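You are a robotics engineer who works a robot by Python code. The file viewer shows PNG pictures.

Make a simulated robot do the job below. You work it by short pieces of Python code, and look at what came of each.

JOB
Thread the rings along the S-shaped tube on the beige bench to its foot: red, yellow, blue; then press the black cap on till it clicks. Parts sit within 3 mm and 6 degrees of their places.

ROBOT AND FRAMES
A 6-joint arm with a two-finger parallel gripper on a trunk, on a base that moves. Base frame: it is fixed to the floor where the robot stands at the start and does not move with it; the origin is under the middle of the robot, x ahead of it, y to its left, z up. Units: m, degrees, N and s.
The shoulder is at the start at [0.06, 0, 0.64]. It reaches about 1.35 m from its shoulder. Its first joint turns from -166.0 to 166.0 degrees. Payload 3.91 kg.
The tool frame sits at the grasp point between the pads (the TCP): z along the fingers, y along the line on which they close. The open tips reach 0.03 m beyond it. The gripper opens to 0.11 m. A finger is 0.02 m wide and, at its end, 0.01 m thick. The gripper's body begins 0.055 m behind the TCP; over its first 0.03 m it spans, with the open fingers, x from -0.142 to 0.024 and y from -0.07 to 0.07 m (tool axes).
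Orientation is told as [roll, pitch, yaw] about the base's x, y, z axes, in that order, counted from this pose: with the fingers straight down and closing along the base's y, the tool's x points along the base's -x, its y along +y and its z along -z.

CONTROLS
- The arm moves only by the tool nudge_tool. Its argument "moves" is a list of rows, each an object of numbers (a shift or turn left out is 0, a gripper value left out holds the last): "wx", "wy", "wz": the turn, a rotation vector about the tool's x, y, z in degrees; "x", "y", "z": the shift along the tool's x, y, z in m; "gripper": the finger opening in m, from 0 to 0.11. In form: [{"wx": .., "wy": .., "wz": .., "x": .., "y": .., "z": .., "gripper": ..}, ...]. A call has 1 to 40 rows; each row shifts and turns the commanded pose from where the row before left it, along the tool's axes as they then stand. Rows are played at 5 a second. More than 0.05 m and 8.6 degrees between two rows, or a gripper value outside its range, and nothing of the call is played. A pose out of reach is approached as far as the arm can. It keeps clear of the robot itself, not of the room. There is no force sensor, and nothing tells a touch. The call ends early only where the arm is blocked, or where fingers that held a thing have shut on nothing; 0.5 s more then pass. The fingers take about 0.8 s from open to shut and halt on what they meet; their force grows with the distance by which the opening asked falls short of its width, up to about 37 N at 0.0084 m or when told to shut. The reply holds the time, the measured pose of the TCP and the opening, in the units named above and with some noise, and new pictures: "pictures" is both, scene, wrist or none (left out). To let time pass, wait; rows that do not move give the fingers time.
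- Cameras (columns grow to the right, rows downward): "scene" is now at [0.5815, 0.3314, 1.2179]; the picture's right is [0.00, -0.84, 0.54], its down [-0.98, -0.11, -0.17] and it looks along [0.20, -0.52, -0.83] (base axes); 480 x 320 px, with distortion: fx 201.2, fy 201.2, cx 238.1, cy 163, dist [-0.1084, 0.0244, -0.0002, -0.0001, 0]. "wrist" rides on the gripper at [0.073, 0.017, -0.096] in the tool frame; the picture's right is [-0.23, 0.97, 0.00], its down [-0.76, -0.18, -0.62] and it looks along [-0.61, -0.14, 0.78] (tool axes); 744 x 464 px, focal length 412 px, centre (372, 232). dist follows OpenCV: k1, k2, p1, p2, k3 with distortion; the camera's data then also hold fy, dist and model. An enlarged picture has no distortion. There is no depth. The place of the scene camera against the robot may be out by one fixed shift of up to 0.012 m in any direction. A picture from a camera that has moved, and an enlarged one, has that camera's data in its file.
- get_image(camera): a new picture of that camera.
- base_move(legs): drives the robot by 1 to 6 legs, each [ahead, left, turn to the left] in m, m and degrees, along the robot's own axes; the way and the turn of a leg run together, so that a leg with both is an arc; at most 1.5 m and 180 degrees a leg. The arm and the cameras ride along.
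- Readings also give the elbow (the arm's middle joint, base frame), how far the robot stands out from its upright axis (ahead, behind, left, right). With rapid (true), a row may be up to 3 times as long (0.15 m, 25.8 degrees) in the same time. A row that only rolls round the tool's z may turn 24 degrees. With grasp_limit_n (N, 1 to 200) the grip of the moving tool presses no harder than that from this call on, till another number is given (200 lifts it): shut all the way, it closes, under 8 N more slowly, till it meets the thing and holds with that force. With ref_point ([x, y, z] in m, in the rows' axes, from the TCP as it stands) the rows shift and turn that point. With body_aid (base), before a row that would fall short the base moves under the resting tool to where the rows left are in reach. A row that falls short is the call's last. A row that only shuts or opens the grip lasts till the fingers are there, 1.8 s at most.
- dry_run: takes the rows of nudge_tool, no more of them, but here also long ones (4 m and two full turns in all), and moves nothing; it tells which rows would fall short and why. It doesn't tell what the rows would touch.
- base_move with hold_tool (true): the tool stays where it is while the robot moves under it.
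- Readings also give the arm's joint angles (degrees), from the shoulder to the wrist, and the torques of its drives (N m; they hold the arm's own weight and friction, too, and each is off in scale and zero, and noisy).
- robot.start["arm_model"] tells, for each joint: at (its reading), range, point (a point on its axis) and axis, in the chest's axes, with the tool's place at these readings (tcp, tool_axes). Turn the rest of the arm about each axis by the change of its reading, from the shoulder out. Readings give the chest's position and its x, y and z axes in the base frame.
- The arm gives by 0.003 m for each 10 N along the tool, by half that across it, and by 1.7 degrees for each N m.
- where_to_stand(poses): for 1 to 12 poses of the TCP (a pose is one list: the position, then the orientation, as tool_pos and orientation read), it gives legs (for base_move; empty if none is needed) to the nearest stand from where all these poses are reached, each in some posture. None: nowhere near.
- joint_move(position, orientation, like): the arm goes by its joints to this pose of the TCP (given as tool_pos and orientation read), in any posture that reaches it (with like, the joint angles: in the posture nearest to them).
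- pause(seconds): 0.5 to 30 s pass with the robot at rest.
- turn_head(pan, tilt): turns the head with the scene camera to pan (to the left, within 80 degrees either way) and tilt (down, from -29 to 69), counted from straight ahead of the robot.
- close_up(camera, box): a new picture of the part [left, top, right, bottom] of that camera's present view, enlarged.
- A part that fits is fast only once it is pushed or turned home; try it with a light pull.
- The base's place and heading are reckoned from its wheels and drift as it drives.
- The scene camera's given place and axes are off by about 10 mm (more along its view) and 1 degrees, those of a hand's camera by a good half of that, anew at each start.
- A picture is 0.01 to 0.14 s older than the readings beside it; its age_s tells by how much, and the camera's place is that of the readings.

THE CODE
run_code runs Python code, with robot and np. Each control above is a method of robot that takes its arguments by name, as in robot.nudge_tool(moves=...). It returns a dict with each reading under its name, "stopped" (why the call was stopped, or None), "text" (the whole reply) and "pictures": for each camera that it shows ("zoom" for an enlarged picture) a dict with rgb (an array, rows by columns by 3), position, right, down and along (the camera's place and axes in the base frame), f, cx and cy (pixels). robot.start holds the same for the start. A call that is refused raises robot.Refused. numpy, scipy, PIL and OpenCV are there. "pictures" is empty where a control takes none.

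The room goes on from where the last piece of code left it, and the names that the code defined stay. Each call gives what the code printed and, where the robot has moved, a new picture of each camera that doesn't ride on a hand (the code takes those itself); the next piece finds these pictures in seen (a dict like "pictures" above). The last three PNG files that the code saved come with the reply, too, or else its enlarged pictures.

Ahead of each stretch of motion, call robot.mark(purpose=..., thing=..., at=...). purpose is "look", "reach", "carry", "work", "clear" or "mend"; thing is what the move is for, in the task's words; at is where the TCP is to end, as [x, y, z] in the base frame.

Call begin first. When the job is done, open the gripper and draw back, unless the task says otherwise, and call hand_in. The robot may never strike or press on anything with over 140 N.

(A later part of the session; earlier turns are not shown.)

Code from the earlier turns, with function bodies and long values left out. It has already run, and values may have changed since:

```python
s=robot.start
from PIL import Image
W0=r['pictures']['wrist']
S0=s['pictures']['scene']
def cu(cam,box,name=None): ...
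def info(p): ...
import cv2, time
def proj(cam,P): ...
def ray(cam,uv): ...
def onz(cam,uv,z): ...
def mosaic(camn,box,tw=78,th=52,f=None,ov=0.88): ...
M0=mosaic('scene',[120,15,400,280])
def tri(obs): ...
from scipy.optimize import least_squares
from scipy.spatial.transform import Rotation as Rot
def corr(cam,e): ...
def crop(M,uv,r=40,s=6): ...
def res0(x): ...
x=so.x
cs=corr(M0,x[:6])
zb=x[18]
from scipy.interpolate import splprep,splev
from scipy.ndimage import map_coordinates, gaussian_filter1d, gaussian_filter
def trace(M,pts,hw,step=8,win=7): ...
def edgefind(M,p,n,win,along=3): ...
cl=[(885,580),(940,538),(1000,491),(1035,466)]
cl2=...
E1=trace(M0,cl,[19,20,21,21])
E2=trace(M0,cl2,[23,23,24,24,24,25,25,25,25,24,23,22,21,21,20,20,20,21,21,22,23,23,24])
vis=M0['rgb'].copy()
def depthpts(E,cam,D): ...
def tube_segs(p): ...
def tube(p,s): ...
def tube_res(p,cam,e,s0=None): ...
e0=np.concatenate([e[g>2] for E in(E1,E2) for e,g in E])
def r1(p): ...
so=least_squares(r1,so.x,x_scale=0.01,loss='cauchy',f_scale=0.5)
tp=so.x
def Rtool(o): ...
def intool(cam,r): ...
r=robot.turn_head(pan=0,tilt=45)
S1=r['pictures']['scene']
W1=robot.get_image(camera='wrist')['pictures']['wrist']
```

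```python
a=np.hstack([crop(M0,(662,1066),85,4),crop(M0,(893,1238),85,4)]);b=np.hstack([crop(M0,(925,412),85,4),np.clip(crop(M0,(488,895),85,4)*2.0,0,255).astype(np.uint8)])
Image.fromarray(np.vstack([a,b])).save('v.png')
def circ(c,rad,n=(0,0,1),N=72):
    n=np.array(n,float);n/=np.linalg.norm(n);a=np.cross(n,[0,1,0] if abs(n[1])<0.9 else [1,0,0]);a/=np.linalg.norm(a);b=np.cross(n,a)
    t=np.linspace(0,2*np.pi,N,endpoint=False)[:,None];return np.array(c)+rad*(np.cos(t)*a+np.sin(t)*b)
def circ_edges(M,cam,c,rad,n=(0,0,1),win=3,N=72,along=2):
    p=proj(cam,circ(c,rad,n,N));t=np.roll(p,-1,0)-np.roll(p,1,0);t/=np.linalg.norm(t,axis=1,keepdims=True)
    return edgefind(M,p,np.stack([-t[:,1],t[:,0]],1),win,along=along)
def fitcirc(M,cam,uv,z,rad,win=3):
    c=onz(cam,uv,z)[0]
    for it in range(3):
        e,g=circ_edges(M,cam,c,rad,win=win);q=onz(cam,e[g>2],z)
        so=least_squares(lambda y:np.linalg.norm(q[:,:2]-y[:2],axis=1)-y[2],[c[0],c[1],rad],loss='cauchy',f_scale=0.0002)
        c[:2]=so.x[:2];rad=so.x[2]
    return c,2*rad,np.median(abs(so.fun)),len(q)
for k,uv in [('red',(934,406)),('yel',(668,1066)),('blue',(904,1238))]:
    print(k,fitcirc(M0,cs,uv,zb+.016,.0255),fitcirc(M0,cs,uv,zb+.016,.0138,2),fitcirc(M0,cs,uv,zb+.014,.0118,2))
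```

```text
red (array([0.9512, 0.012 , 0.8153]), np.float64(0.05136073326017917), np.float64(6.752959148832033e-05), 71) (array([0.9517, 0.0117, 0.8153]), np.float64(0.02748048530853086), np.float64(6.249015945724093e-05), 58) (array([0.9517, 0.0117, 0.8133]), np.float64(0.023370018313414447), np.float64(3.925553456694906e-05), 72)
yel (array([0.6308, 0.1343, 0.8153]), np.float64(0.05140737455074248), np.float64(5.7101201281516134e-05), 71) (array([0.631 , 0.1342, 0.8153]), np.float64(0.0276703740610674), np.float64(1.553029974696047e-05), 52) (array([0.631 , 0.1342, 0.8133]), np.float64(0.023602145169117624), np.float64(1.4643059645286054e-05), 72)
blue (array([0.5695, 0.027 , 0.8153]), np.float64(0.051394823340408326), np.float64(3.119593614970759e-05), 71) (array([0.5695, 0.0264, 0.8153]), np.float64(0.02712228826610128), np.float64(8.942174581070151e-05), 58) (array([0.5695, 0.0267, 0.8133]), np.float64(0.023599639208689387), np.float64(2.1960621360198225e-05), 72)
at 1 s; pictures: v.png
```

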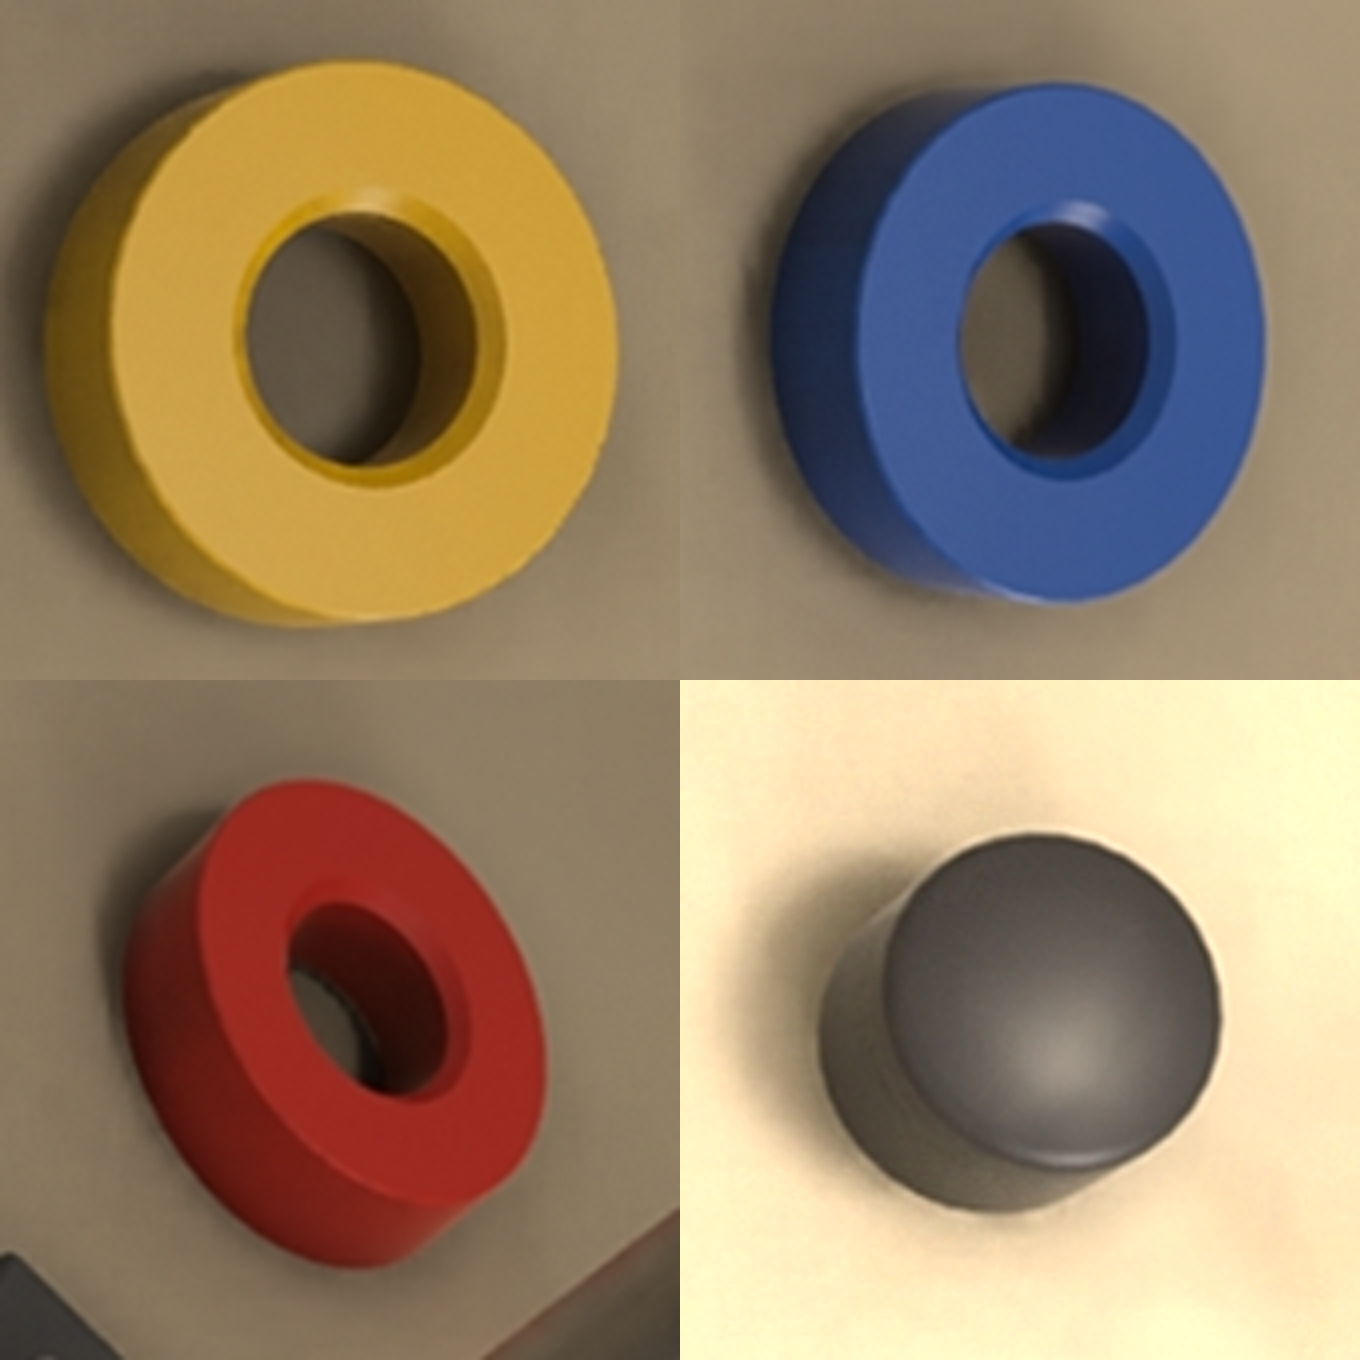

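```python
R1_=r
M1=mosaic('scene',[0,0,480,320],tw=180,th=120,f=450.)
Image.fromarray(M1['rgb']).save('m1.png');print(M1['rgb'].shape)
M1b=mosaic('scene',[340,0,480,130]);Image.fromarray(M1b['rgb']).save('m1b.png')
am=s['arm_model'];JI=[0,1,3,4,5,6]
q_at=np.array(am['at'])[JI];PT=np.array(am['point'])[JI];AX=np.array(am['axis'])[JI];AX/=np.linalg.norm(AX,axis=1,keepdims=True);RG=np.array(am['range'])[JI]
def fk(q,chest,full=False):
    R=np.array(chest[1]).T.copy();p=np.array(chest[0],float);J=[]
    for i in range(6):
        J.append((R@PT[i]+p,R@AX[i]))
        Ri=cv2.Rodrigues(AX[i]*np.radians(q[i]-q_at[i]))[0]
        p=p+R@(PT[i]-Ri@PT[i]);R=R@Ri
    P=R@np.array(am['tcp'])+p;Rt=R@np.array(am['tool_axes']).T
    return (P,Rt,J) if full else (P,Rt)
def ik(P,Rt,q0,chest):
    q=np.array(q0,float)
    for it in range(100):
        p,R,J=fk(q,chest,True);e=np.r_[P-p,0.3*cv2.Rodrigues(Rt@R.T)[0].ravel()]
        if np.linalg.norm(e)<1e-4: return q,True
        Jm=np.array([np.r_[np.cross(a,p-o),0.3*a] for o,a in J]).T
        dq=np.degrees(Jm.T@np.linalg.solve(Jm@Jm.T+1e-5*np.eye(6),e));q+=dq*min(1,15/abs(dq).max())
    return q,False
chest=(r['chest position'],r['chest axes']);q=np.array(r['joint angles'])[JI]
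print(fk(q,chest))
d=robot.dry_run(moves=[{'x':0.25,'y':-0.39,'z':0.9}]);print(d['text'])
```

```text
(811, 1220, 3)
(array([0.4454, 0.3888, 1.1811]), array([[-1.    , -0.0005, -0.0013],
       [-0.0005,  1.    ,  0.001 ],
       [ 0.0013,  0.001 , -1.    ]]))
would fall short: row 1 (row 1: joint 3 at its end (1 is at the shoulder); short by 0.48 m and 0.0 degrees; no clear posture reaches the last pose from here; it does with the base -0.212 m ahead and 0.212 to the left; with body_aid the robot looks for a place from which the rows are in reach)
at 1 s; pictures: scene, m1.png, m1b.png
```

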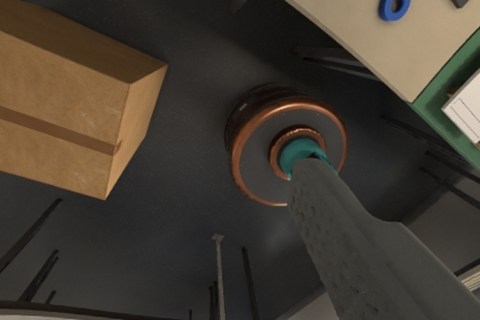

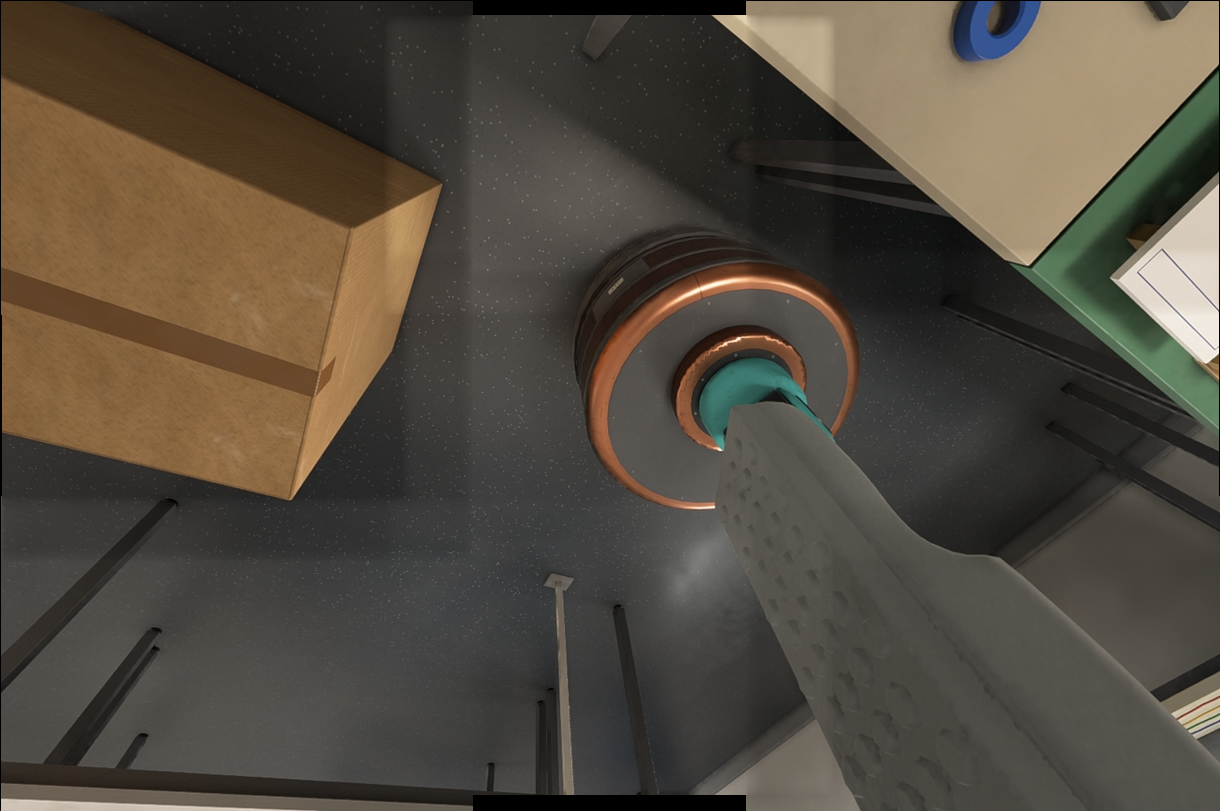

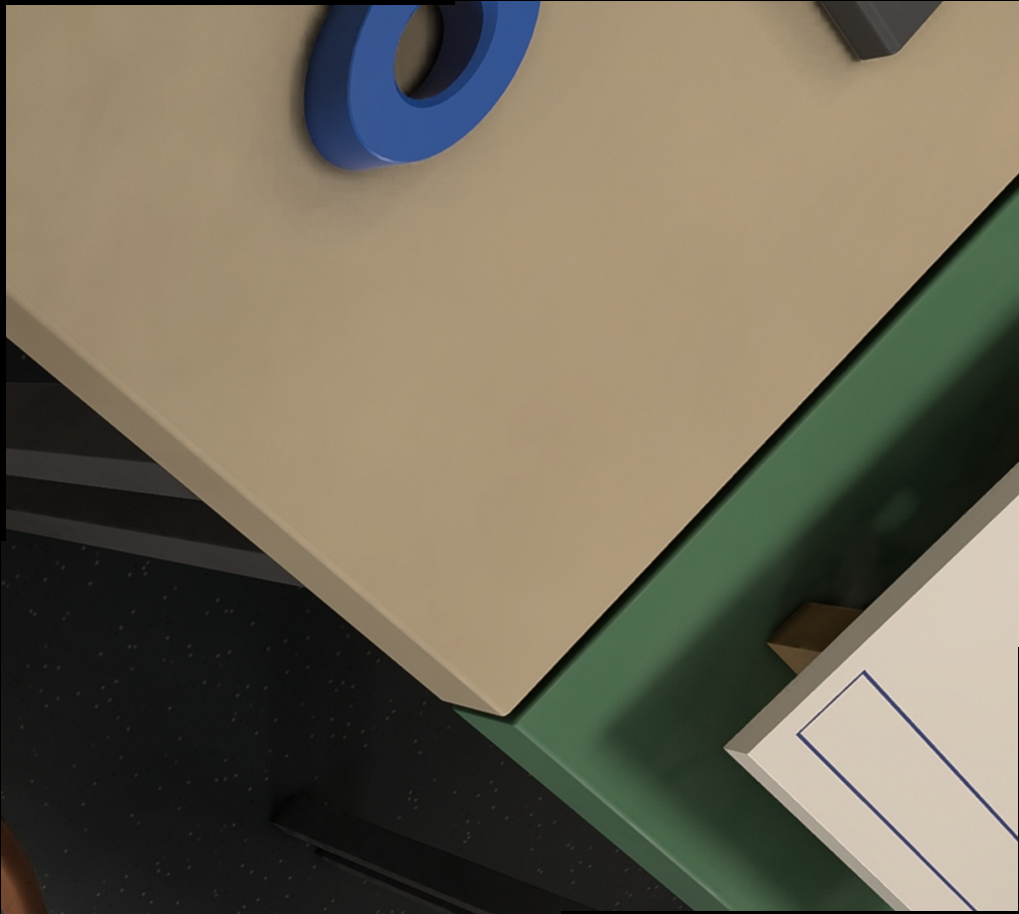

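```python
c1=corr(M1,x[:6])
phi=tp[5]-np.pi;U=np.array([np.cos(phi),np.sin(phi),0]);V=np.array([-np.sin(phi),np.cos(phi),0]);Z=np.array([0,0,1.]);F0=tp[:3].copy();RB=np.stack([U,V,Z],1)
def tob(P): return (np.atleast_2d(P)-F0)@RB
fl=onz(c1,[(441,184),(391,353),(595,55),(738,152),(170,502),(558,582),(618,607),(155,630)],0);print(fl);print(tob(fl))
for h in(0.4,0.5,0.55,0.6): print(h,onz(c1,[(351,228),(290,499)],h)[:,:2].ravel())
print('base top',onz(c1,[(588,410),(858,370),(720,262),(700,509)],0.4))
print('shoulder',tob([0.06,0,0.64]))
for h in (0.04,0.07,0.1): print('white',h,tob(onz(cs,[(1393,1268),(1593,1440),(1290,1683)],zb+h))[:,:2].ravel())
print('sign foot',tob(onz(cs,[(1432,1030),(1735,1340),(1470,780)],zb)))
```

```text
[[ 0.3947  0.597   0.    ]
 [-0.0175  0.8029  0.    ]
 [ 0.6366  0.2391  0.    ]
 [ 0.4606 -0.1049  0.    ]
 [-0.4781  1.5619  0.    ]
 [-1.0346  0.397   0.    ]
 [-1.2373  0.1491  0.    ]
 [-1.0751  1.8837  0.    ]]
[[-0.6719  0.2741 -0.8069]
 [-1.1324  0.2603 -0.8069]
 [-0.2893  0.0734 -0.8069]
 [-0.2816 -0.3129 -0.8069]
 [-1.8976  0.7108 -0.8069]
 [-1.8362 -0.5787 -0.8069]
 [-1.8973 -0.8931 -0.8069]
 [-2.5757  0.7115 -0.8069]]
0.4 [ 0.3654  0.6683 -0.1708  0.9381]
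0.5 [ 0.381   0.6306 -0.0879  0.8667]
0.55 [ 0.3888  0.6118 -0.0464  0.8309]
0.6 [ 0.3966  0.593  -0.005   0.7952]
base top [[ 0.006   0.2999  0.4   ]
 [ 0.0659 -0.2834  0.4   ]
 [ 0.2996  0.0582  0.4   ]
 [-0.303   0.0226  0.4   ]]
shoulder [[-0.684  -0.4102 -0.1669]]
white 0.04 [-0.121  -0.4073 -0.1211 -0.6113 -0.3237 -0.4069]
white 0.07 [-0.1417 -0.3652 -0.1418 -0.553  -0.3283 -0.3649]
white 0.1 [-0.1625 -0.3232 -0.1625 -0.4947 -0.3329 -0.3229]
sign foot [[ 0.0571 -0.4456 -0.0076]
 [ 0.0542 -0.8502 -0.0076]
 [ 0.2407 -0.4209 -0.0076]]
at 1 s; pictures: none, as the robot has not moved
```

```python
cur=r
def row(P0,R0,P1,R1,g=None):
    d=R0.T@(P1-P0);w=np.degrees(Rot.from_matrix(R0.T@R1).as_rotvec())
    o={'x':float(d[0]),'y':float(d[1]),'z':float(d[2]),'wx':float(w[0]),'wy':float(w[1]),'wz':float(w[2])}
    if g is not None:o['gripper']=float(g)
    return o
def rows(poses,P0=None,R0=None):
    if P0 is None:P0=np.array(cur['tool_pos']);R0=Rtool(cur['orientation'])
    out=[]
    for ps in poses:
        out.append(row(P0,R0,np.array(ps[0],float),ps[1],ps[2] if len(ps)>2 else None));P0=np.array(ps[0],float);R0=ps[1]
    return out
t0=time.time()
for yaw in(0,90,180,-60):
    Rr=Rtool([0,0,yaw+20]);a=np.radians(110);e=np.array([np.cos(a),np.sin(a),0])
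    d=robot.dry_run(moves=rows([(0.7*e+[0,0,0.8],Rtool([0,0,yaw/2+10])),(0.7*e+[0,0,0.12],Rr),(0.3*e+[0,0,0.12],Rr)]));print(yaw,d['text'],time.time()-t0)
print({k:v for k,v in d.items() if k!='text'})
```

```text
0 would fall short: row 3 (row 3: the arm would meet the robot's body; short by 0.075 m and 0.0 degrees; no clear posture reaches the last pose from here; it does with the base 0.0 m ahead and -0.1 to the left; with body_aid the robot looks for a place from which the rows are in reach) 0.5741970539093018
90 would fall short: row 3 (row 3: the arm would meet the robot's body; short by 0.101 m and 0.0 degrees; no clear posture reaches the last pose from here; it does with the base 0.2 m ahead and 0.0 to the left; with body_aid the robot looks for a place from which the rows are in reach) 1.0522992610931396
180 would fall short: row 3 (row 3: the arm would meet the robot's body; short by 0.075 m and 0.0 degrees; no clear posture reaches the last pose from here; it does with the base 0.0 m ahead and -0.1 to the left; with body_aid the robot looks for a place from which the rows are in reach) 1.4727649688720703
-60 would fall short: row 3 (row 3: the arm would meet the robot's body; short by 0.108 m and 0.0 degrees; no clear posture reaches the last pose from here; it does with the base -0.141 m ahead and -0.141 to the left; with body_aid the robot looks for a place from which the rows are in reach) 1.8784644603729248
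{'stopped': None, 'would fall short': "row 3 (row 3: the arm would meet the robot's body; short by 0.108 m and 0.0 degrees; no clear posture reaches the last pose from here; it does with the base -0.141 m ahead and -0.141 to the left; with body_aid the robot looks for a place from which the rows are in reach)", 'pictures': {}}
at 1 s; pictures: scene
```

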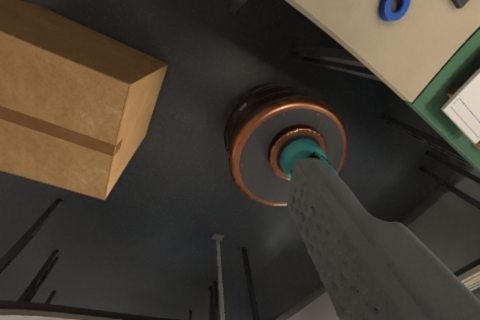

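```python
import re
def support(gam,az,zt=0.16):
    # direction (tool frame) at polar angle gam from +z, azimuth az from +x, turned to face the base
    bx,by,_=cur['robot x, y, heading'];B=np.array([bx,by,0])
    a=np.radians(110);e=np.array([np.cos(a),np.sin(a),0]);yaw=110+az
    if yaw>280: yaw-=360
    if abs(abs(az)-180)<12:
        a2=a-np.radians(0);
    R0=Rtool([0,0,yaw]);ax=np.cross(-Z,-e);Rr=Rot.from_rotvec(ax*np.radians(90-gam)).as_matrix()@R0
    pre=[(B+0.7*e+[0,0,0.8],Rtool([0,0,yaw/2])),(B+0.7*e+[0,0,0.4],R0),(B+0.55*e+[0,0,zt],Rr)]
    d=robot.dry_run(moves=rows(pre+[(B+0.3*e+[0,0,zt],Rr)]))['text']
    m=re.search(r"row 4: the arm would meet the robot's body; short by ([\d.]+) m",d)
    return (round(float(m.group(1))-0.005,4) if m and 'row 3' not in d and 'row 2' not in d else d[:130]),Rr.T@(-e)
for g in(10,20,30,40,45,50,55,60,70,80,90,100,110): print(g,support(g,0))
for g in(10,20,30,40,50,60,70,80,90,100): print(g,support(g,-165))
```

```text
10 (0.025, array([ 0.1736, -0.    ,  0.9848]))
20 (0.023, array([ 0.342 , -0.    ,  0.9397]))
30 (0.025, array([ 0.5  , -0.   ,  0.866]))
40 (0.024, array([ 0.6428, -0.    ,  0.766 ]))
45 (0.024, array([ 0.7071, -0.    ,  0.7071]))
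50 (0.023, array([ 0.766 , -0.    ,  0.6428]))
55 (0.021, array([ 0.8192, -0.    ,  0.5736]))
60 (0.024, array([ 0.866, -0.   ,  0.5  ]))
70 (0.051, array([ 0.9397, -0.    ,  0.342 ]))
80 ("would fall short: row 4 (row 4: the arm can't take that pose from this posture; short by 0.122 m and 0.0 degrees; no clear posture", array([ 0.9848, -0.    ,  0.1736]))
90 (0.096, array([ 1., -0.,  0.]))
100 ("would fall short: row 3, 4 (row 3: the arm can't take that pose from this posture; short by 0.093 m and 4.0 degrees; no clear post", array([ 0.9848, -0.    , -0.1736]))
110 ("would fall short: row 3, 4 (row 3: the arm can't take that pose from this posture; short by 0.14 m and 10.0 degrees; no clear post", array([ 0.9397, -0.    , -0.342 ]))
10 (0.025, array([-0.1677, -0.0449,  0.9848]))
20 (0.028, array([-0.3304, -0.0885,  0.9397]))
30 (0.029, array([-0.483 , -0.1294,  0.866 ]))
40 (0.029, array([-0.6209, -0.1664,  0.766 ]))
50 (0.031, array([-0.7399, -0.1983,  0.6428]))
60 (0.046, array([-0.8365, -0.2241,  0.5   ]))
70 (0.068, array([-0.9077, -0.2432,  0.342 ]))
80 ("would fall short: row 4 (row 4: the arm can't take that pose from this posture; short by 0.122 m and 0.0 degrees; no clear posture", array([-0.9513, -0.2549,  0.1736]))
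90 (0.105, array([-0.9659, -0.2588,  0.    ]))
100 (0.121, array([-0.9513, -0.2549, -0.1736]))
at 1 s; pictures: scene
```

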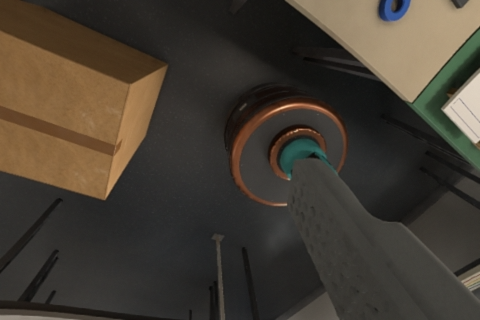

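```python
B0=np.array([0.001,0.0012,0])
def probe(a_deg,yawrel,tilt,Pa,Pb,side=0):
    a=np.radians(a_deg);e=np.array([np.cos(a),np.sin(a),0]);yaw=a_deg+yawrel
    R0=Rtool([0,0,yaw]);ax=np.cross(Z,e);Rr=Rot.from_rotvec(ax*np.radians(tilt)).as_matrix()@Rot.from_rotvec(e*np.radians(side)).as_matrix()@R0
    A=B0+Pa[0]*e+Z*Pa[1];Bq=B0+Pb[0]*e+Z*Pb[1]
    pre=[(np.array([0,0.7,0.9]),Rtool([0,0,90+yawrel/2.2])),(B0+0.65*e+[0,0,0.6],R0),(A,Rr)]
    d=robot.dry_run(moves=rows(pre+[(Bq,Rr)]))['text']
    m=re.search(r"row 4: ([^;]*); short by ([\d.]+) m and ([\d.]+) deg",d)
    if not m or 'row 3' in d or 'row 2' in d or 'row 1' in d: return None,d[:150],None
    sh=float(m.group(2));P=Bq+(A-Bq)/np.linalg.norm(A-Bq)*sh
    return P,m.group(1),Rr
for rad in(0.24,0.27,0.29,0.3):
    print(rad,probe(150,0,45,(rad,0.5),(rad,0.3))[:2])
for z in(0.2,0.3,0.35,0.38,0.40,0.41,0.42):
    P,t,_=probe(150,0,45,(0.45,z),(0.25,z));print(z,None if P is None else np.linalg.norm((P-B0)[:2]),t)
```

```text
0.24 (array([-0.2068,  0.1212,  0.473 ]), "the arm would meet the robot's body")
0.27 (array([-0.2328,  0.1362,  0.474 ]), "the arm would meet the robot's body")
0.29 (array([-0.2501,  0.1462,  0.474 ]), "the arm would meet the robot's body")
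0.3 (array([-0.2588,  0.1512,  0.474 ]), "the arm would meet the robot's body")
0.2 0.327 the arm would meet the robot's body
0.3 0.326 the arm would meet the robot's body
0.35 0.327 the arm would meet the robot's body
0.38 0.327 the arm would meet the robot's body
0.4 0.327 the arm would meet the robot's body
0.41 0.327 the arm would meet the robot's body
0.42 0.327 the arm would meet the robot's body
at 1 s; pictures: scene
```

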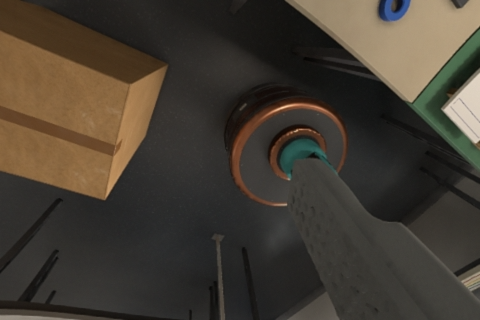

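```python
PR=[]
def sweep(yawrels,tilts,dzs,store):
    for yr in yawrels:
        for tl in tilts:
            for dz in dzs:
                a=155 if yr>=0 else 150
                P,t,Rr=probe(a,yr,tl,(0.52,0.446+dz),(0.2,0.446+dz))
                if P is not None: store.append((P,Rr,t,yr,tl,dz))
t0=time.time()
sweep([0,175,90,-90],[0,15,35,55],[-0.03,-0.05,-0.065,-0.08,-0.095,-0.11,-0.13,-0.16],PR)
print(time.time()-t0)
for yr in(0,175,90,-90):
    for tl in(0,15,35,55):
        print(yr,tl,[(p[5],round(float(np.linalg.norm((p[0]-B0)[:2]))-0.304,3) if 'body' in p[2] else '<%.3f'%(np.linalg.norm((p[0]-B0)[:2])-0.304)) for p in PR if p[3]==yr and p[4]==tl])
```

```text
54.980470418930054
0 0 [(-0.03, '<0.057'), (-0.05, '<0.055'), (-0.065, '<0.054'), (-0.08, '<0.051'), (-0.095, '<0.048'), (-0.11, 0.093), (-0.13, 0.099), (-0.16, 0.099)]
0 15 [(-0.03, 0.012), (-0.05, 0.012), (-0.065, 0.012), (-0.08, 0.012), (-0.095, 0.012), (-0.11, 0.012), (-0.13, 0.062), (-0.16, 0.066)]
0 35 [(-0.03, 0.02), (-0.05, 0.02), (-0.065, 0.021), (-0.08, 0.021), (-0.095, 0.021), (-0.11, 0.021), (-0.13, 0.021), (-0.16, 0.021)]
0 55 [(-0.03, 0.025), (-0.05, 0.025), (-0.065, 0.025), (-0.08, 0.025), (-0.095, 0.025), (-0.11, 0.025), (-0.13, 0.025), (-0.16, 0.025)]
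175 0 [(-0.03, '<0.058'), (-0.05, 0.085), (-0.065, 0.093), (-0.08, 0.102), (-0.095, 0.106), (-0.11, 0.106), (-0.13, 0.106), (-0.16, 0.106)]
175 15 [(-0.03, 0.016), (-0.05, 0.016), (-0.065, 0.068), (-0.08, 0.073), (-0.095, 0.076), (-0.11, 0.08), (-0.13, 0.08), (-0.16, 0.08)]
175 35 [(-0.03, 0.033), (-0.05, 0.033), (-0.065, 0.033), (-0.08, 0.044), (-0.095, 0.044), (-0.11, 0.044), (-0.13, 0.044), (-0.16, 0.044)]
175 55 [(-0.03, 0.033), (-0.05, 0.033), (-0.065, 0.033), (-0.08, 0.033), (-0.095, 0.033), (-0.11, 0.033), (-0.13, 0.033), (-0.16, 0.033)]
90 0 [(-0.03, 0.069), (-0.05, 0.069), (-0.065, 0.069), (-0.08, 0.069), (-0.095, 0.069), (-0.11, 0.07), (-0.13, 0.069), (-0.16, 0.069)]
90 15 [(-0.03, 0.071), (-0.05, 0.071), (-0.065, 0.07), (-0.08, 0.07), (-0.095, 0.07), (-0.11, 0.07), (-0.13, 0.07), (-0.16, 0.07)]
90 35 [(-0.03, 0.071), (-0.05, 0.071), (-0.065, 0.07), (-0.08, 0.07), (-0.095, 0.07), (-0.11, 0.07), (-0.13, 0.07), (-0.16, 0.07)]
90 55 [(-0.03, 0.055), (-0.05, 0.062), (-0.065, 0.062), (-0.08, 0.062), (-0.095, 0.062), (-0.11, 0.062), (-0.13, 0.062), (-0.16, 0.062)]
-90 0 [(-0.03, 0.069), (-0.05, 0.069), (-0.065, 0.069), (-0.08, 0.069), (-0.095, 0.069), (-0.11, 0.069), (-0.13, 0.069), (-0.16, 0.069)]
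-90 15 [(-0.03, 0.069), (-0.05, 0.069), (-0.065, 0.07), (-0.08, 0.07), (-0.095, 0.07), (-0.11, 0.07), (-0.13, 0.069), (-0.16, 0.069)]
-90 35 [(-0.03, 0.069), (-0.05, 0.069), (-0.065, 0.069), (-0.08, 0.069), (-0.095, 0.069), (-0.11, 0.069), (-0.13, 0.069), (-0.16, 0.069)]
-90 55 [(-0.03, -0.008), (-0.05, 0.06), (-0.065, 0.06), (-0.08, 0.06), (-0.095, 0.06), (-0.11, 0.06), (-0.13, 0.06), (-0.16, 0.06)]
at 1 s; pictures: scene
```

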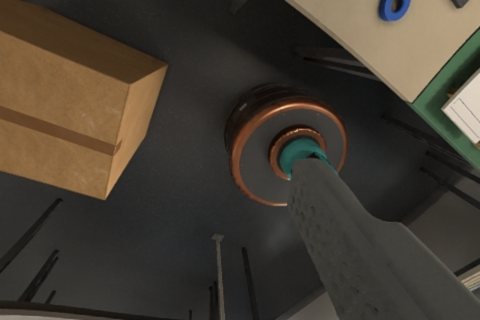

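```python
t0=time.time()
sweep([115,130,145,160,-115,-130,-145,-160],[0,20],[-0.035,-0.045,-0.055,-0.07,-0.085,-0.1,-0.12,-0.16],PR)
sweep([175,-165],[0,10,25,30],[-0.035,-0.04,-0.045,-0.055,-0.06,-0.07,-0.075],PR)
sweep([0,25,50,-25,-50],[0,12,24],[-0.09,-0.10,-0.105,-0.115,-0.125,-0.14,-0.17],PR)
print(time.time()-t0,len(PR))
def carve(PRs):
    gx=np.arange(-0.19,0.13,0.003);gy=np.arange(-0.14,0.14,0.003);gz=np.arange(-0.17,0.04,0.003)
    G=np.stack(np.meshgrid(gx,gy,gz,indexing='ij'),-1).reshape(-1,3).astype(np.float32);idx=np.arange(len(G))
    for P,Rr,*_ in PRs:
        Wp=G[idx]@Rr.T.astype(np.float32)+(P-B0).astype(np.float32)
        ins=(Wp[:,0]**2+Wp[:,1]**2<0.303**2)&(Wp[:,2]<0.445)&(Wp[:,2]>0.1);idx=idx[~ins]
    o=np.zeros(len(G),bool);o[idx]=True
    return o.reshape(len(gx),len(gy),len(gz)),gx,gy,gz
def showcarve(PRs,name):
    O,gx,gy,gz=carve(PRs);ims=[]
    for z in(-0.032,-0.041,-0.05,-0.062,-0.074,-0.086,-0.098,-0.11,-0.125):
        k=np.abs(gz-z).argmin();im=np.repeat((O[:,:,k].T*160+60).astype(np.uint8)[...,None],3,2);im=cv2.resize(im,None,fx=4,fy=4,interpolation=0)
        for v in np.arange(-0.15,0.151,0.05):
            cv2.line(im,(int((v-gx[0])/0.003*4),0),(int((v-gx[0])/0.003*4),999),(255,0,0) if abs(v)<1e-6 else (0,120,0),1);cv2.line(im,(0,int((v-gy[0])/0.003*4)),(999,int((v-gy[0])/0.003*4)),(255,0,0) if abs(v)<1e-6 else (0,120,0),1)
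        cv2.putText(im,str(z),(5,20),0,0.6,(255,255,0),2);ims.append(im)
    Image.fromarray(np.vstack([np.hstack(ims[i:i+3]) for i in(0,3,6)])).save(name)
showcarve(PR,'v.png')
```

```text
132.1336588859558 417
at 1 s; pictures: scene, v.png
```

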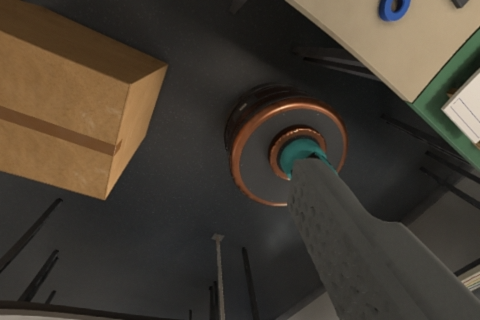

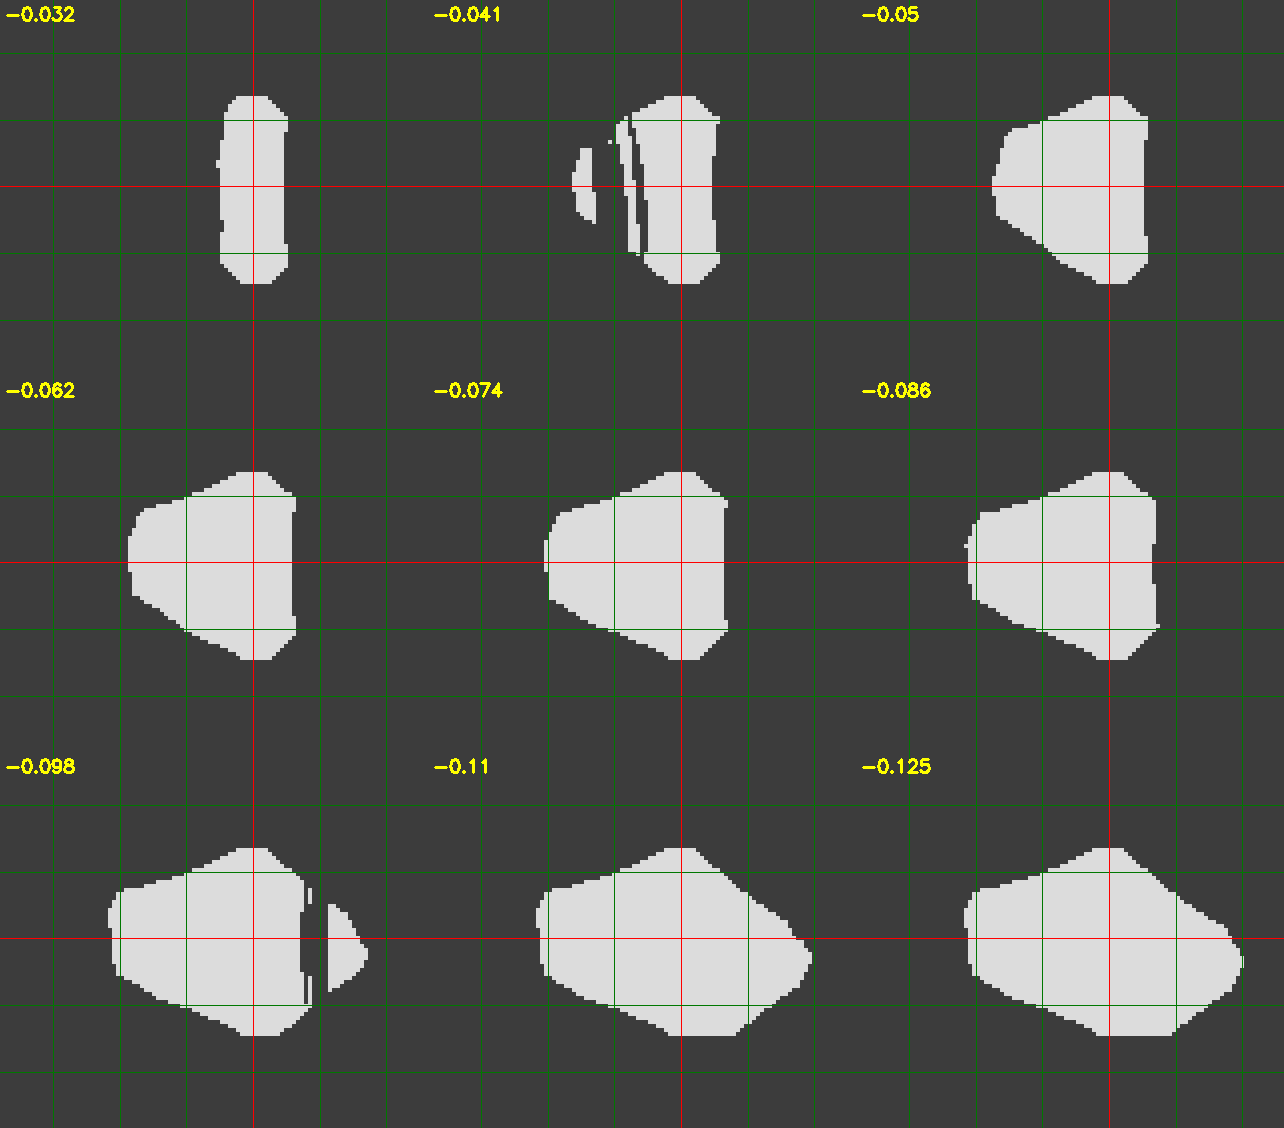

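```python
def Rz(a):
    c,s_=np.cos(a),np.sin(a);o=np.zeros(np.shape(a)+(3,3));o[...,0,0]=c;o[...,1,1]=c;o[...,0,1]=-s_;o[...,1,0]=s_;o[...,2,2]=1;return o
def Ry(a):
    c,s_=np.cos(a),np.sin(a);o=np.zeros(np.shape(a)+(3,3));o[...,0,0]=c;o[...,2,2]=c;o[...,0,2]=s_;o[...,2,0]=-s_;o[...,1,1]=1;return o
def aik(P,R,sh,hd=0.):
    Wc=P-0.205*R[...,:,2];d=Wc-sh;az=np.arctan2(d[...,1],d[...,0]);rr=np.hypot(d[...,0],d[...,1]);L=np.hypot(rr,d[...,2]);La,Lf=0.5946,0.549
    ce=(L*L-La*La-Lf*Lf)/(2*La*Lf);el=np.arccos(np.clip(ce,-1,1));a1=np.arctan2(rr,d[...,2])-np.arctan2(Lf*np.sin(el),La+Lf*np.cos(el))
    q2=np.degrees(a1)-4.32;q3=np.degrees(a1+el)+4.96-q2
    R3=Rz(az)@Ry(np.radians(q2+q3));Mx=np.swapaxes(R3,-1,-2)@R
    q5=np.arccos(np.clip(Mx[...,2,2],-1,1));q4=np.arctan2(Mx[...,1,2],Mx[...,0,2]);q6=np.arctan2(Mx[...,2,1],-Mx[...,2,0])
    elb=sh+La*np.stack([np.sin(a1)*np.cos(az),np.sin(a1)*np.sin(az),np.cos(a1)],-1)
    return np.stack([hd-np.degrees(az),q2,q3,np.degrees(q4),np.degrees(q5),np.degrees(q6)],-1),Wc,elb
print(aik(np.array(s['tool_pos']),Rtool([0,0,0]),np.array([0.061,0,0.639]))[0])
def headR(pan,tilt):
    p_,t_=np.radians([pan,tilt]);al=np.array([np.sin(t_),np.cos(t_)*np.sin(p_),np.cos(t_)*np.cos(p_)]);dn=np.array([np.cos(t_),-np.sin(t_)*np.sin(p_),-np.sin(t_)*np.cos(p_)])
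    return np.stack([np.cross(dn,al),dn,al],1)
PIV=np.array([-0.0855,0,-0.13])
def boxes(g,pan,tilt):
    I=np.eye(3);b=lambda lo,hi:((np.array(lo)+hi)/2,I,(np.array(hi)-lo)/2);H=headR(pan,tilt);h=g/2
    return {'f1':b([-.01,h,-.055],[.01,h+.015,.03]),'f2':b([-.01,-h-.015,-.055],[.01,-h,.03]),'palm':b([-.024,-.07,-.085],[.024,.07,-.055]),'body':b([-.04,-.07,-.17],[.04,.07,-.085]),
     'cam':(np.array([.074,.017,-.096])+0.016*np.array([.61,.14,-.78])+0.008*np.array([-.76,-.18,-.62]),np.array([[-.2264,.9741,0],[-.7634,-.1782,-.6209],[-.605,-.1396,.7838]]).T,np.array([.023,.021,.014])),'brk':b([.03,-.01,-.145],[.07,.035,-.115]),
     'head':(PIV+H@[0,-0.018,0.045],H,np.array([.031,.023,.036])),'neck':b([-.108,-.025,-.155],[-.04,.025,-.105])}
def boxd(Q,bx):
    c,Rb,h=bx;d=np.abs((Q-c)@Rb)-h;return np.linalg.norm(np.maximum(d,0),axis=-1)+np.minimum(d.max(-1),0)
SG=np.array([[i,j,k] for i in(-1,1) for j in(-1,1) for k in(-1,1)])
def clear(P,R,BX,TP,zbench,sh=None,detail=False):
    Q=np.einsum('...ij,...ni->...nj',R,TP-P[...,None,:]);o={}
    for k,bx in BX.items():
        o[k]=boxd(Q,bx).min(-1)-0.008
        if k[0]!='f': o[k+'_z']=(np.einsum('...j,nj->...n',R[...,2,:],bx[0]+(SG*bx[2])@bx[1].T).min(-1)+P[...,2]-zbench)
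    o['wrist']=np.linalg.norm(Q-[0,0,-0.205],axis=-1).min(-1)-0.07
    if sh is not None:
        _,Wc,E=aik(P,R,sh);a=(E-Wc);a/=np.linalg.norm(a,axis=-1,keepdims=True);D=TP-Wc[...,None,:];t=np.clip((D*a[...,None,:]).sum(-1),0,0.55)
        o['fore']=np.linalg.norm(D-t[...,None]*a[...,None,:],axis=-1).min(-1)-0.075
    return o if detail else np.min(list(o.values()),0)
def frames(p,ss):
    P,T=tube(p,ss);t=-T;K=tube_segs(p);ss=np.atleast_1d(ss)
    t0_=-tube(p,K[2]+1e-6)[1][0];t1_=-tube(p,K[7]-1e-6)[1][0]
    l=np.cross(Z,t);l[ss<=K[2]]=np.cross(Z,t0_);l[ss>=K[7]]=np.cross(Z,t1_);l/=np.linalg.norm(l,axis=1,keepdims=True)
    return P,t,np.cross(t,l),l
def toolpose(C,t,n,l,psi,th,case,d=0.02):
    psi=np.radians(psi)[...,None];th=np.radians(th);m=np.cos(psi)*n+np.sin(psi)*l
    z=np.cos(th)*t-np.sin(th)*m;xx=(np.sin(th)*t+np.cos(th)*m)*case;R=np.stack([xx,np.cross(z,xx),z],-1)
    return C-d*z,R
K=tube_segs(tp);TP=tube(tp,np.linspace(0,K[-1],130))[0]
ss=np.linspace(K[-1]+0.02,0.008,150);ps=np.arange(-180,180,4.)
Cc,tt,nn,ll=[a[:,None,:] for a in frames(tp,ss)]
def fmap(th,case,shb,pan,tilt):
    sh=F0+RB@[shb[0],shb[1],0];sh[2]=0.639
    P,R=toolpose(Cc,tt,nn,ll,ps[None,:],th,case);q=aik(P,R,sh)[0];cl=clear(P,R,boxes(0.052,pan,tilt),TP,zb,sh)
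    im=np.zeros(cl.shape+(3,),np.uint8);im[:]=(np.clip(cl/0.016,0,1)*255)[...,None]
    ok=cl>0.004
    im[ok&(abs(q[...,5])>170)]=(255,0,0);im[ok&(q[...,4]>113)]=(0,0,255);im[ok&((abs(q[...,3])>160)|(q[...,4]<12))]=(0,200,0);im[ok&((q[...,2]>145)|(q[...,2]<22))]=(230,200,0)
    im=cv2.resize(im,None,fx=4,fy=3,interpolation=0)
    for k in K[1:]: y=int(np.interp(-k,-ss,np.arange(150))*3);im[y,:20]=(255,128,0)
    im[:,[90,180,270]]=(128,128,128);cv2.putText(im,f'{th} {case} {shb} {pan}',(5,14),0,0.5,(255,0,255),1)
    return np.pad(im,((2,2),(2,2),(0,0)))
Image.fromarray(np.vstack([np.hstack([fmap(58,1,b_,-80,15) for b_ in[(-.684,-.41),(-.85,-.2),(-.85,-.05)]]+[fmap(58,1,(-.85,-.05),80,15)]),np.hstack([fmap(70,1,b_,-80,15) for b_ in[(-.85,-.2),(-.85,-.05)]]+[fmap(70,-1,(-.684,-.41),-80,15),fmap(70,-1,(-.85,-.15),-80,15)])])).save('v.png')
```

```text
[-45.1846  -2.2472  81.0373   0.     101.2099  45.1846]
at 1 s; pictures: v.png
```

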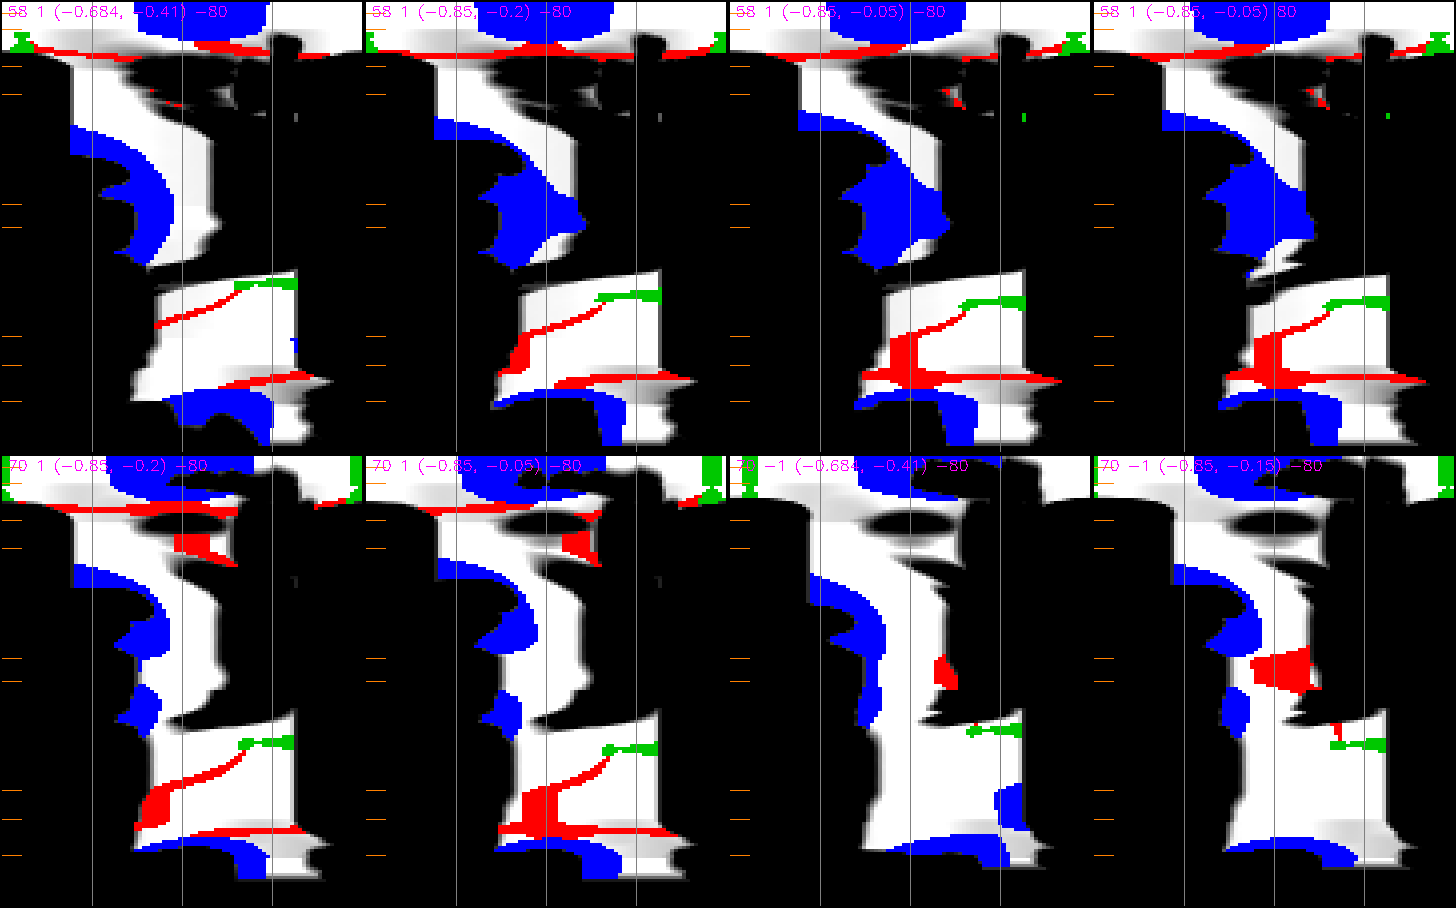

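```python
def surf(bx,n=7):
    g=np.linspace(-1,1,n);G=np.stack(np.meshgrid(g,g,g),-1).reshape(-1,3);G=G[(abs(G)==1).sum(1)>=1]
    return bx[0]+(G*bx[2])@bx[1].T
def env():
    I=np.eye(3);b=lambda lo,hi:((np.array(lo)+hi)/2,I,(np.array(hi)-lo)/2);z=zb-F0[2]
    return {'bench':b([BE[0],-1.5,z-0.03],[0.25,BE[1],z]),'plate':b([-0.172,-0.282,z],[0.036,0.04,0]),'wall':b([0.255,-2,-1],[0.6,2,1]),'white':b([-0.34,-0.65,z],[-0.11,-0.36,0.08]),'sign':b([0.05,-0.9,z],[0.25,-0.42,0.33]),'leg':b([-0.315,0.045,-0.8],[-0.265,0.1,z-0.02]),'box':b([-1.15,0.26,-0.8],[-0.66,1.2,-0.19])}
BE=[-0.345,0.120]
def fullclear(P,R,g,pan,tilt,sh):
    BX=boxes(g,pan,tilt);o={k:v for k,v in clear(P,R,BX,TP,zb,sh,True).items() if not k.endswith('_z')};E=env()
    for k,bx in BX.items():
        if k[0]=='f': continue
        Q=tob(surf(bx,9)@R.T+P)
        for n_,e in E.items(): o[k+'-'+n_]=boxd(Q,e).min()
    q,Wc,El=aik(P,R,sh);Q=tob(Wc+np.linspace(0,1,20)[:,None]*(El-Wc));Q2=tob(sh+np.linspace(0,1,20)[:,None]*(El-sh))
    for n_,e in E.items(): o['fore-'+n_]=boxd(Q,e).min()-0.07;o['upper-'+n_]=boxd(Q2,e).min()-0.08
    return q,sorted([(round(float(v),4),k) for k,v in o.items()])
def sidepose(C,azb,th,d=0.022,dx=-0.006):
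    m=np.cos(np.radians(azb))*U+np.sin(np.radians(azb))*V;t=-Z;th=np.radians(th)
    z=np.cos(th)*t-np.sin(th)*m;xx=-(np.sin(th)*t+np.cos(th)*m);R=np.stack([xx,np.cross(z,xx),z],-1)
    return C-R@[dx,0,d],R
SH=np.array([0.061,0,0.639])
red=np.array([0.9512,0.012,zb+.008]);yel=np.array([0.6308,0.1343,zb+.008]);blu=np.array([0.5695,0.027,zb+.008])
for th in(62,68):
  for pan in(-80,80):
    print('th',th,'pan',pan)
    for nm,C,azs in[('red',red,(100,110,120)),('yel',yel,(170,180,190)),('blu',blu,(165,175,180)),('foot',F0+[0,0,0.009],(90,100,110))]:
        for az in azs:
            q,o=fullclear(*sidepose(C,az,th),0.07,pan,15,SH);print(' ',nm,az,q.round(0),o[:3])
Image.fromarray(np.hstack([fmap(th,-1,(-.684,-.41),pan,15) for th in(62,68) for pan in(-80,80)])).save('v.png')
```

```text
th 62 pan -80
  red 100 [-12.  43.  65. -53. 106. -59.] [(-0.004, 'fore'), (0.0282, 'body-bench'), (0.0283, 'palm-bench')]
  red 110 [-13.  40.  71. -56.  98. -62.] [(0.0076, 'fore'), (0.0282, 'body-bench'), (0.0283, 'palm-bench')]
  red 120 [-13.  36.  77. -60.  89. -64.] [(0.0141, 'fore'), (0.0164, 'neck-bench'), (0.0246, 'head-bench')]
  yel 170 [-32.  -1. 131. -79.  58. -59.] [(0.0106, 'head-bench'), (0.0282, 'body-bench'), (0.0283, 'palm-bench')]
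  yel 180 [-30.  -4. 134. -85.  49. -60.] [(0.0234, 'head-bench'), (0.0283, 'palm-bench'), (0.03, 'body-bench')]
  yel 190 [-27.  -6. 136. -93.  39. -60.] [(0.0282, 'body-bench'), (0.0283, 'palm-bench'), (0.0329, 'head-bench')]
  blu 165 [-24.  -9. 139. -80.  56. -59.] [(0.0054, 'head-bench'), (0.0282, 'body-bench'), (0.0283, 'palm-bench')]
  blu 175 [-22. -13. 142. -87.  46. -61.] [(0.0204, 'head-bench'), (0.0283, 'palm-bench'), (0.0291, 'body-bench')]
  blu 180 [-20. -14. 143. -90.  41. -62.] [(0.0263, 'head-bench'), (0.0283, 'palm-bench'), (0.0313, 'body-bench')]
  foot 90 [-13.  37.  75. -45. 112. -48.] [(0.0092, 'head-bench'), (0.0178, 'fore'), (0.027, 'f1')]
  foot 100 [-15.  34.  80. -50. 104. -52.] [(0.019, 'head-bench'), (0.0231, 'neck-bench'), (0.027, 'f1')]
  foot 110 [-16.  31.  85. -54.  97. -56.] [(0.0137, 'neck-bench'), (0.0153, 'head-bench'), (0.027, 'f1')]
th 62 pan 80
  red 100 [-12.  43.  65. -53. 106. -59.] [(-0.004, 'fore'), (0.0127, 'head-bench'), (0.0282, 'body-bench')]
  red 110 [-13.  40.  71. -56.  98. -62.] [(-0.0032, 'head-bench'), (0.0076, 'fore'), (0.0282, 'body-bench')]
  red 120 [-13.  36.  77. -60.  89. -64.] [(-0.0149, 'head-bench'), (0.0141, 'fore'), (0.0164, 'neck-bench')]
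  yel 170 [-32.  -1. 131. -79.  58. -59.] [(0.0282, 'body-bench'), (0.0283, 'palm-bench'), (0.0329, 'head-bench')]
  yel 180 [-30.  -4. 134. -85.  49. -60.] [(0.0234, 'head-bench'), (0.0283, 'palm-bench'), (0.03, 'body-bench')]
  yel 190 [-27.  -6. 136. -93.  39. -60.] [(0.0106, 'head-bench'), (0.0282, 'body-bench'), (0.0283, 'palm-bench')]
  blu 165 [-24.  -9. 139. -80.  56. -59.] [(0.0282, 'body-bench'), (0.0283, 'palm-bench'), (0.0353, 'neck-bench')]
  blu 175 [-22. -13. 142. -87.  46. -61.] [(0.0283, 'palm-bench'), (0.0291, 'body-bench'), (0.0315, 'head-bench')]
  blu 180 [-20. -14. 143. -90.  41. -62.] [(0.0263, 'head-bench'), (0.0283, 'palm-bench'), (0.0313, 'body-bench')]
  foot 90 [-13.  37.  75. -45. 112. -48.] [(0.0092, 'head-bench'), (0.0178, 'fore'), (0.027, 'f1')]
  foot 100 [-15.  34.  80. -50. 104. -52.] [(-0.0029, 'head-bench'), (0.0231, 'neck-bench'), (0.027, 'f1')]
  foot 110 [-16.  31.  85. -54.  97. -56.] [(-0.0147, 'head-bench'), (0.0137, 'neck-bench'), (0.027, 'f1')]
th 68 pan -80
  red 100 [-12.  44.  65. -57. 109. -59.] [(-0.0057, 'fore'), (0.0166, 'body-bench'), (0.0202, 'palm-bench')]
  red 110 [-13.  41.  71. -61. 100. -61.] [(0.0069, 'fore'), (0.0166, 'body-bench'), (0.0202, 'palm-bench')]
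  red 120 [-14.  37.  78. -65.  91. -63.] [(0.0111, 'neck-bench'), (0.0143, 'fore'), (0.0166, 'body-bench')]
  yel 170 [-33.   0. 132. -85.  62. -53.] [(0.0062, 'head-bench'), (0.0166, 'body-bench'), (0.0202, 'palm-bench')]
  yel 180 [-31.  -3. 135. -93.  53. -52.] [(0.0202, 'head-bench'), (0.0202, 'palm-bench'), (0.0203, 'body-bench')]
  yel 190 [ -28.   -6.  138. -103.   44.  -51.] [(0.0166, 'body-bench'), (0.0202, 'palm-bench'), (0.0306, 'head-bench')]
  blu 165 [-25.  -8. 141. -87.  60. -53.] [(0.0011, 'head-bench'), (0.0166, 'body-bench'), (0.0202, 'palm-bench')]
  blu 175 [-23. -12. 144. -95.  51. -53.] [(0.0168, 'head-bench'), (0.0186, 'body-bench'), (0.0202, 'palm-bench')]
  blu 180 [ -21.  -13.  145. -100.   46.  -52.] [(0.0202, 'palm-bench'), (0.0223, 'body-bench'), (0.0234, 'head-bench')]
  foot 90 [-14.  38.  75. -49. 115. -49.] [(0.003, 'head-bench'), (0.0156, 'fore'), (0.022, 'neck-bench')]
  foot 100 [-15.  35.  80. -54. 108. -52.] [(0.0128, 'head-bench'), (0.0163, 'neck-bench'), (0.0251, 'body-bench')]
  foot 110 [-16.  32.  85. -59. 100. -55.] [(0.0061, 'neck-bench'), (0.0108, 'head-bench'), (0.0232, 'palm-plate')]
th 68 pan 80
  red 100 [-12.  44.  65. -57. 109. -59.] [(-0.0057, 'fore'), (0.0086, 'head-bench'), (0.0166, 'body-bench')]
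  red 110 [-13.  41.  71. -61. 100. -61.] [(-0.0065, 'head-bench'), (0.0069, 'fore'), (0.0166, 'body-bench')]
  red 120 [-14.  37.  78. -65.  91. -63.] [(-0.0144, 'head-bench'), (0.0111, 'neck-bench'), (0.0143, 'fore')]
  yel 170 [-33.   0. 132. -85.  62. -53.] [(0.0166, 'body-bench'), (0.0202, 'palm-bench'), (0.0306, 'head-bench')]
  yel 180 [-31.  -3. 135. -93.  53. -52.] [(0.0202, 'head-bench'), (0.0202, 'palm-bench'), (0.0203, 'body-bench')]
  yel 190 [ -28.   -6.  138. -103.   44.  -51.] [(0.0062, 'head-bench'), (0.0166, 'body-bench'), (0.0202, 'palm-bench')]
  blu 165 [-25.  -8. 141. -87.  60. -53.] [(0.0166, 'body-bench'), (0.0202, 'palm-bench'), (0.0299, 'neck-bench')]
  blu 175 [-23. -12. 144. -95.  51. -53.] [(0.0186, 'body-bench'), (0.0202, 'palm-bench'), (0.0291, 'head-bench')]
  blu 180 [ -21.  -13.  145. -100.   46.  -52.] [(0.0202, 'palm-bench'), (0.0223, 'body-bench'), (0.0234, 'head-bench')]
  foot 90 [-14.  38.  75. -49. 115. -49.] [(0.003, 'head-bench'), (0.0156, 'fore'), (0.022, 'neck-bench')]
  foot 100 [-15.  35.  80. -54. 108. -52.] [(-0.0084, 'head-bench'), (0.0163, 'neck-bench'), (0.0251, 'body-bench')]
  foot 110 [-16.  32.  85. -59. 100. -55.] [(-0.0147, 'head-bench'), (0.0061, 'neck-bench'), (0.0232, 'palm-plate')]
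at 1 s; pictures: v.png
```

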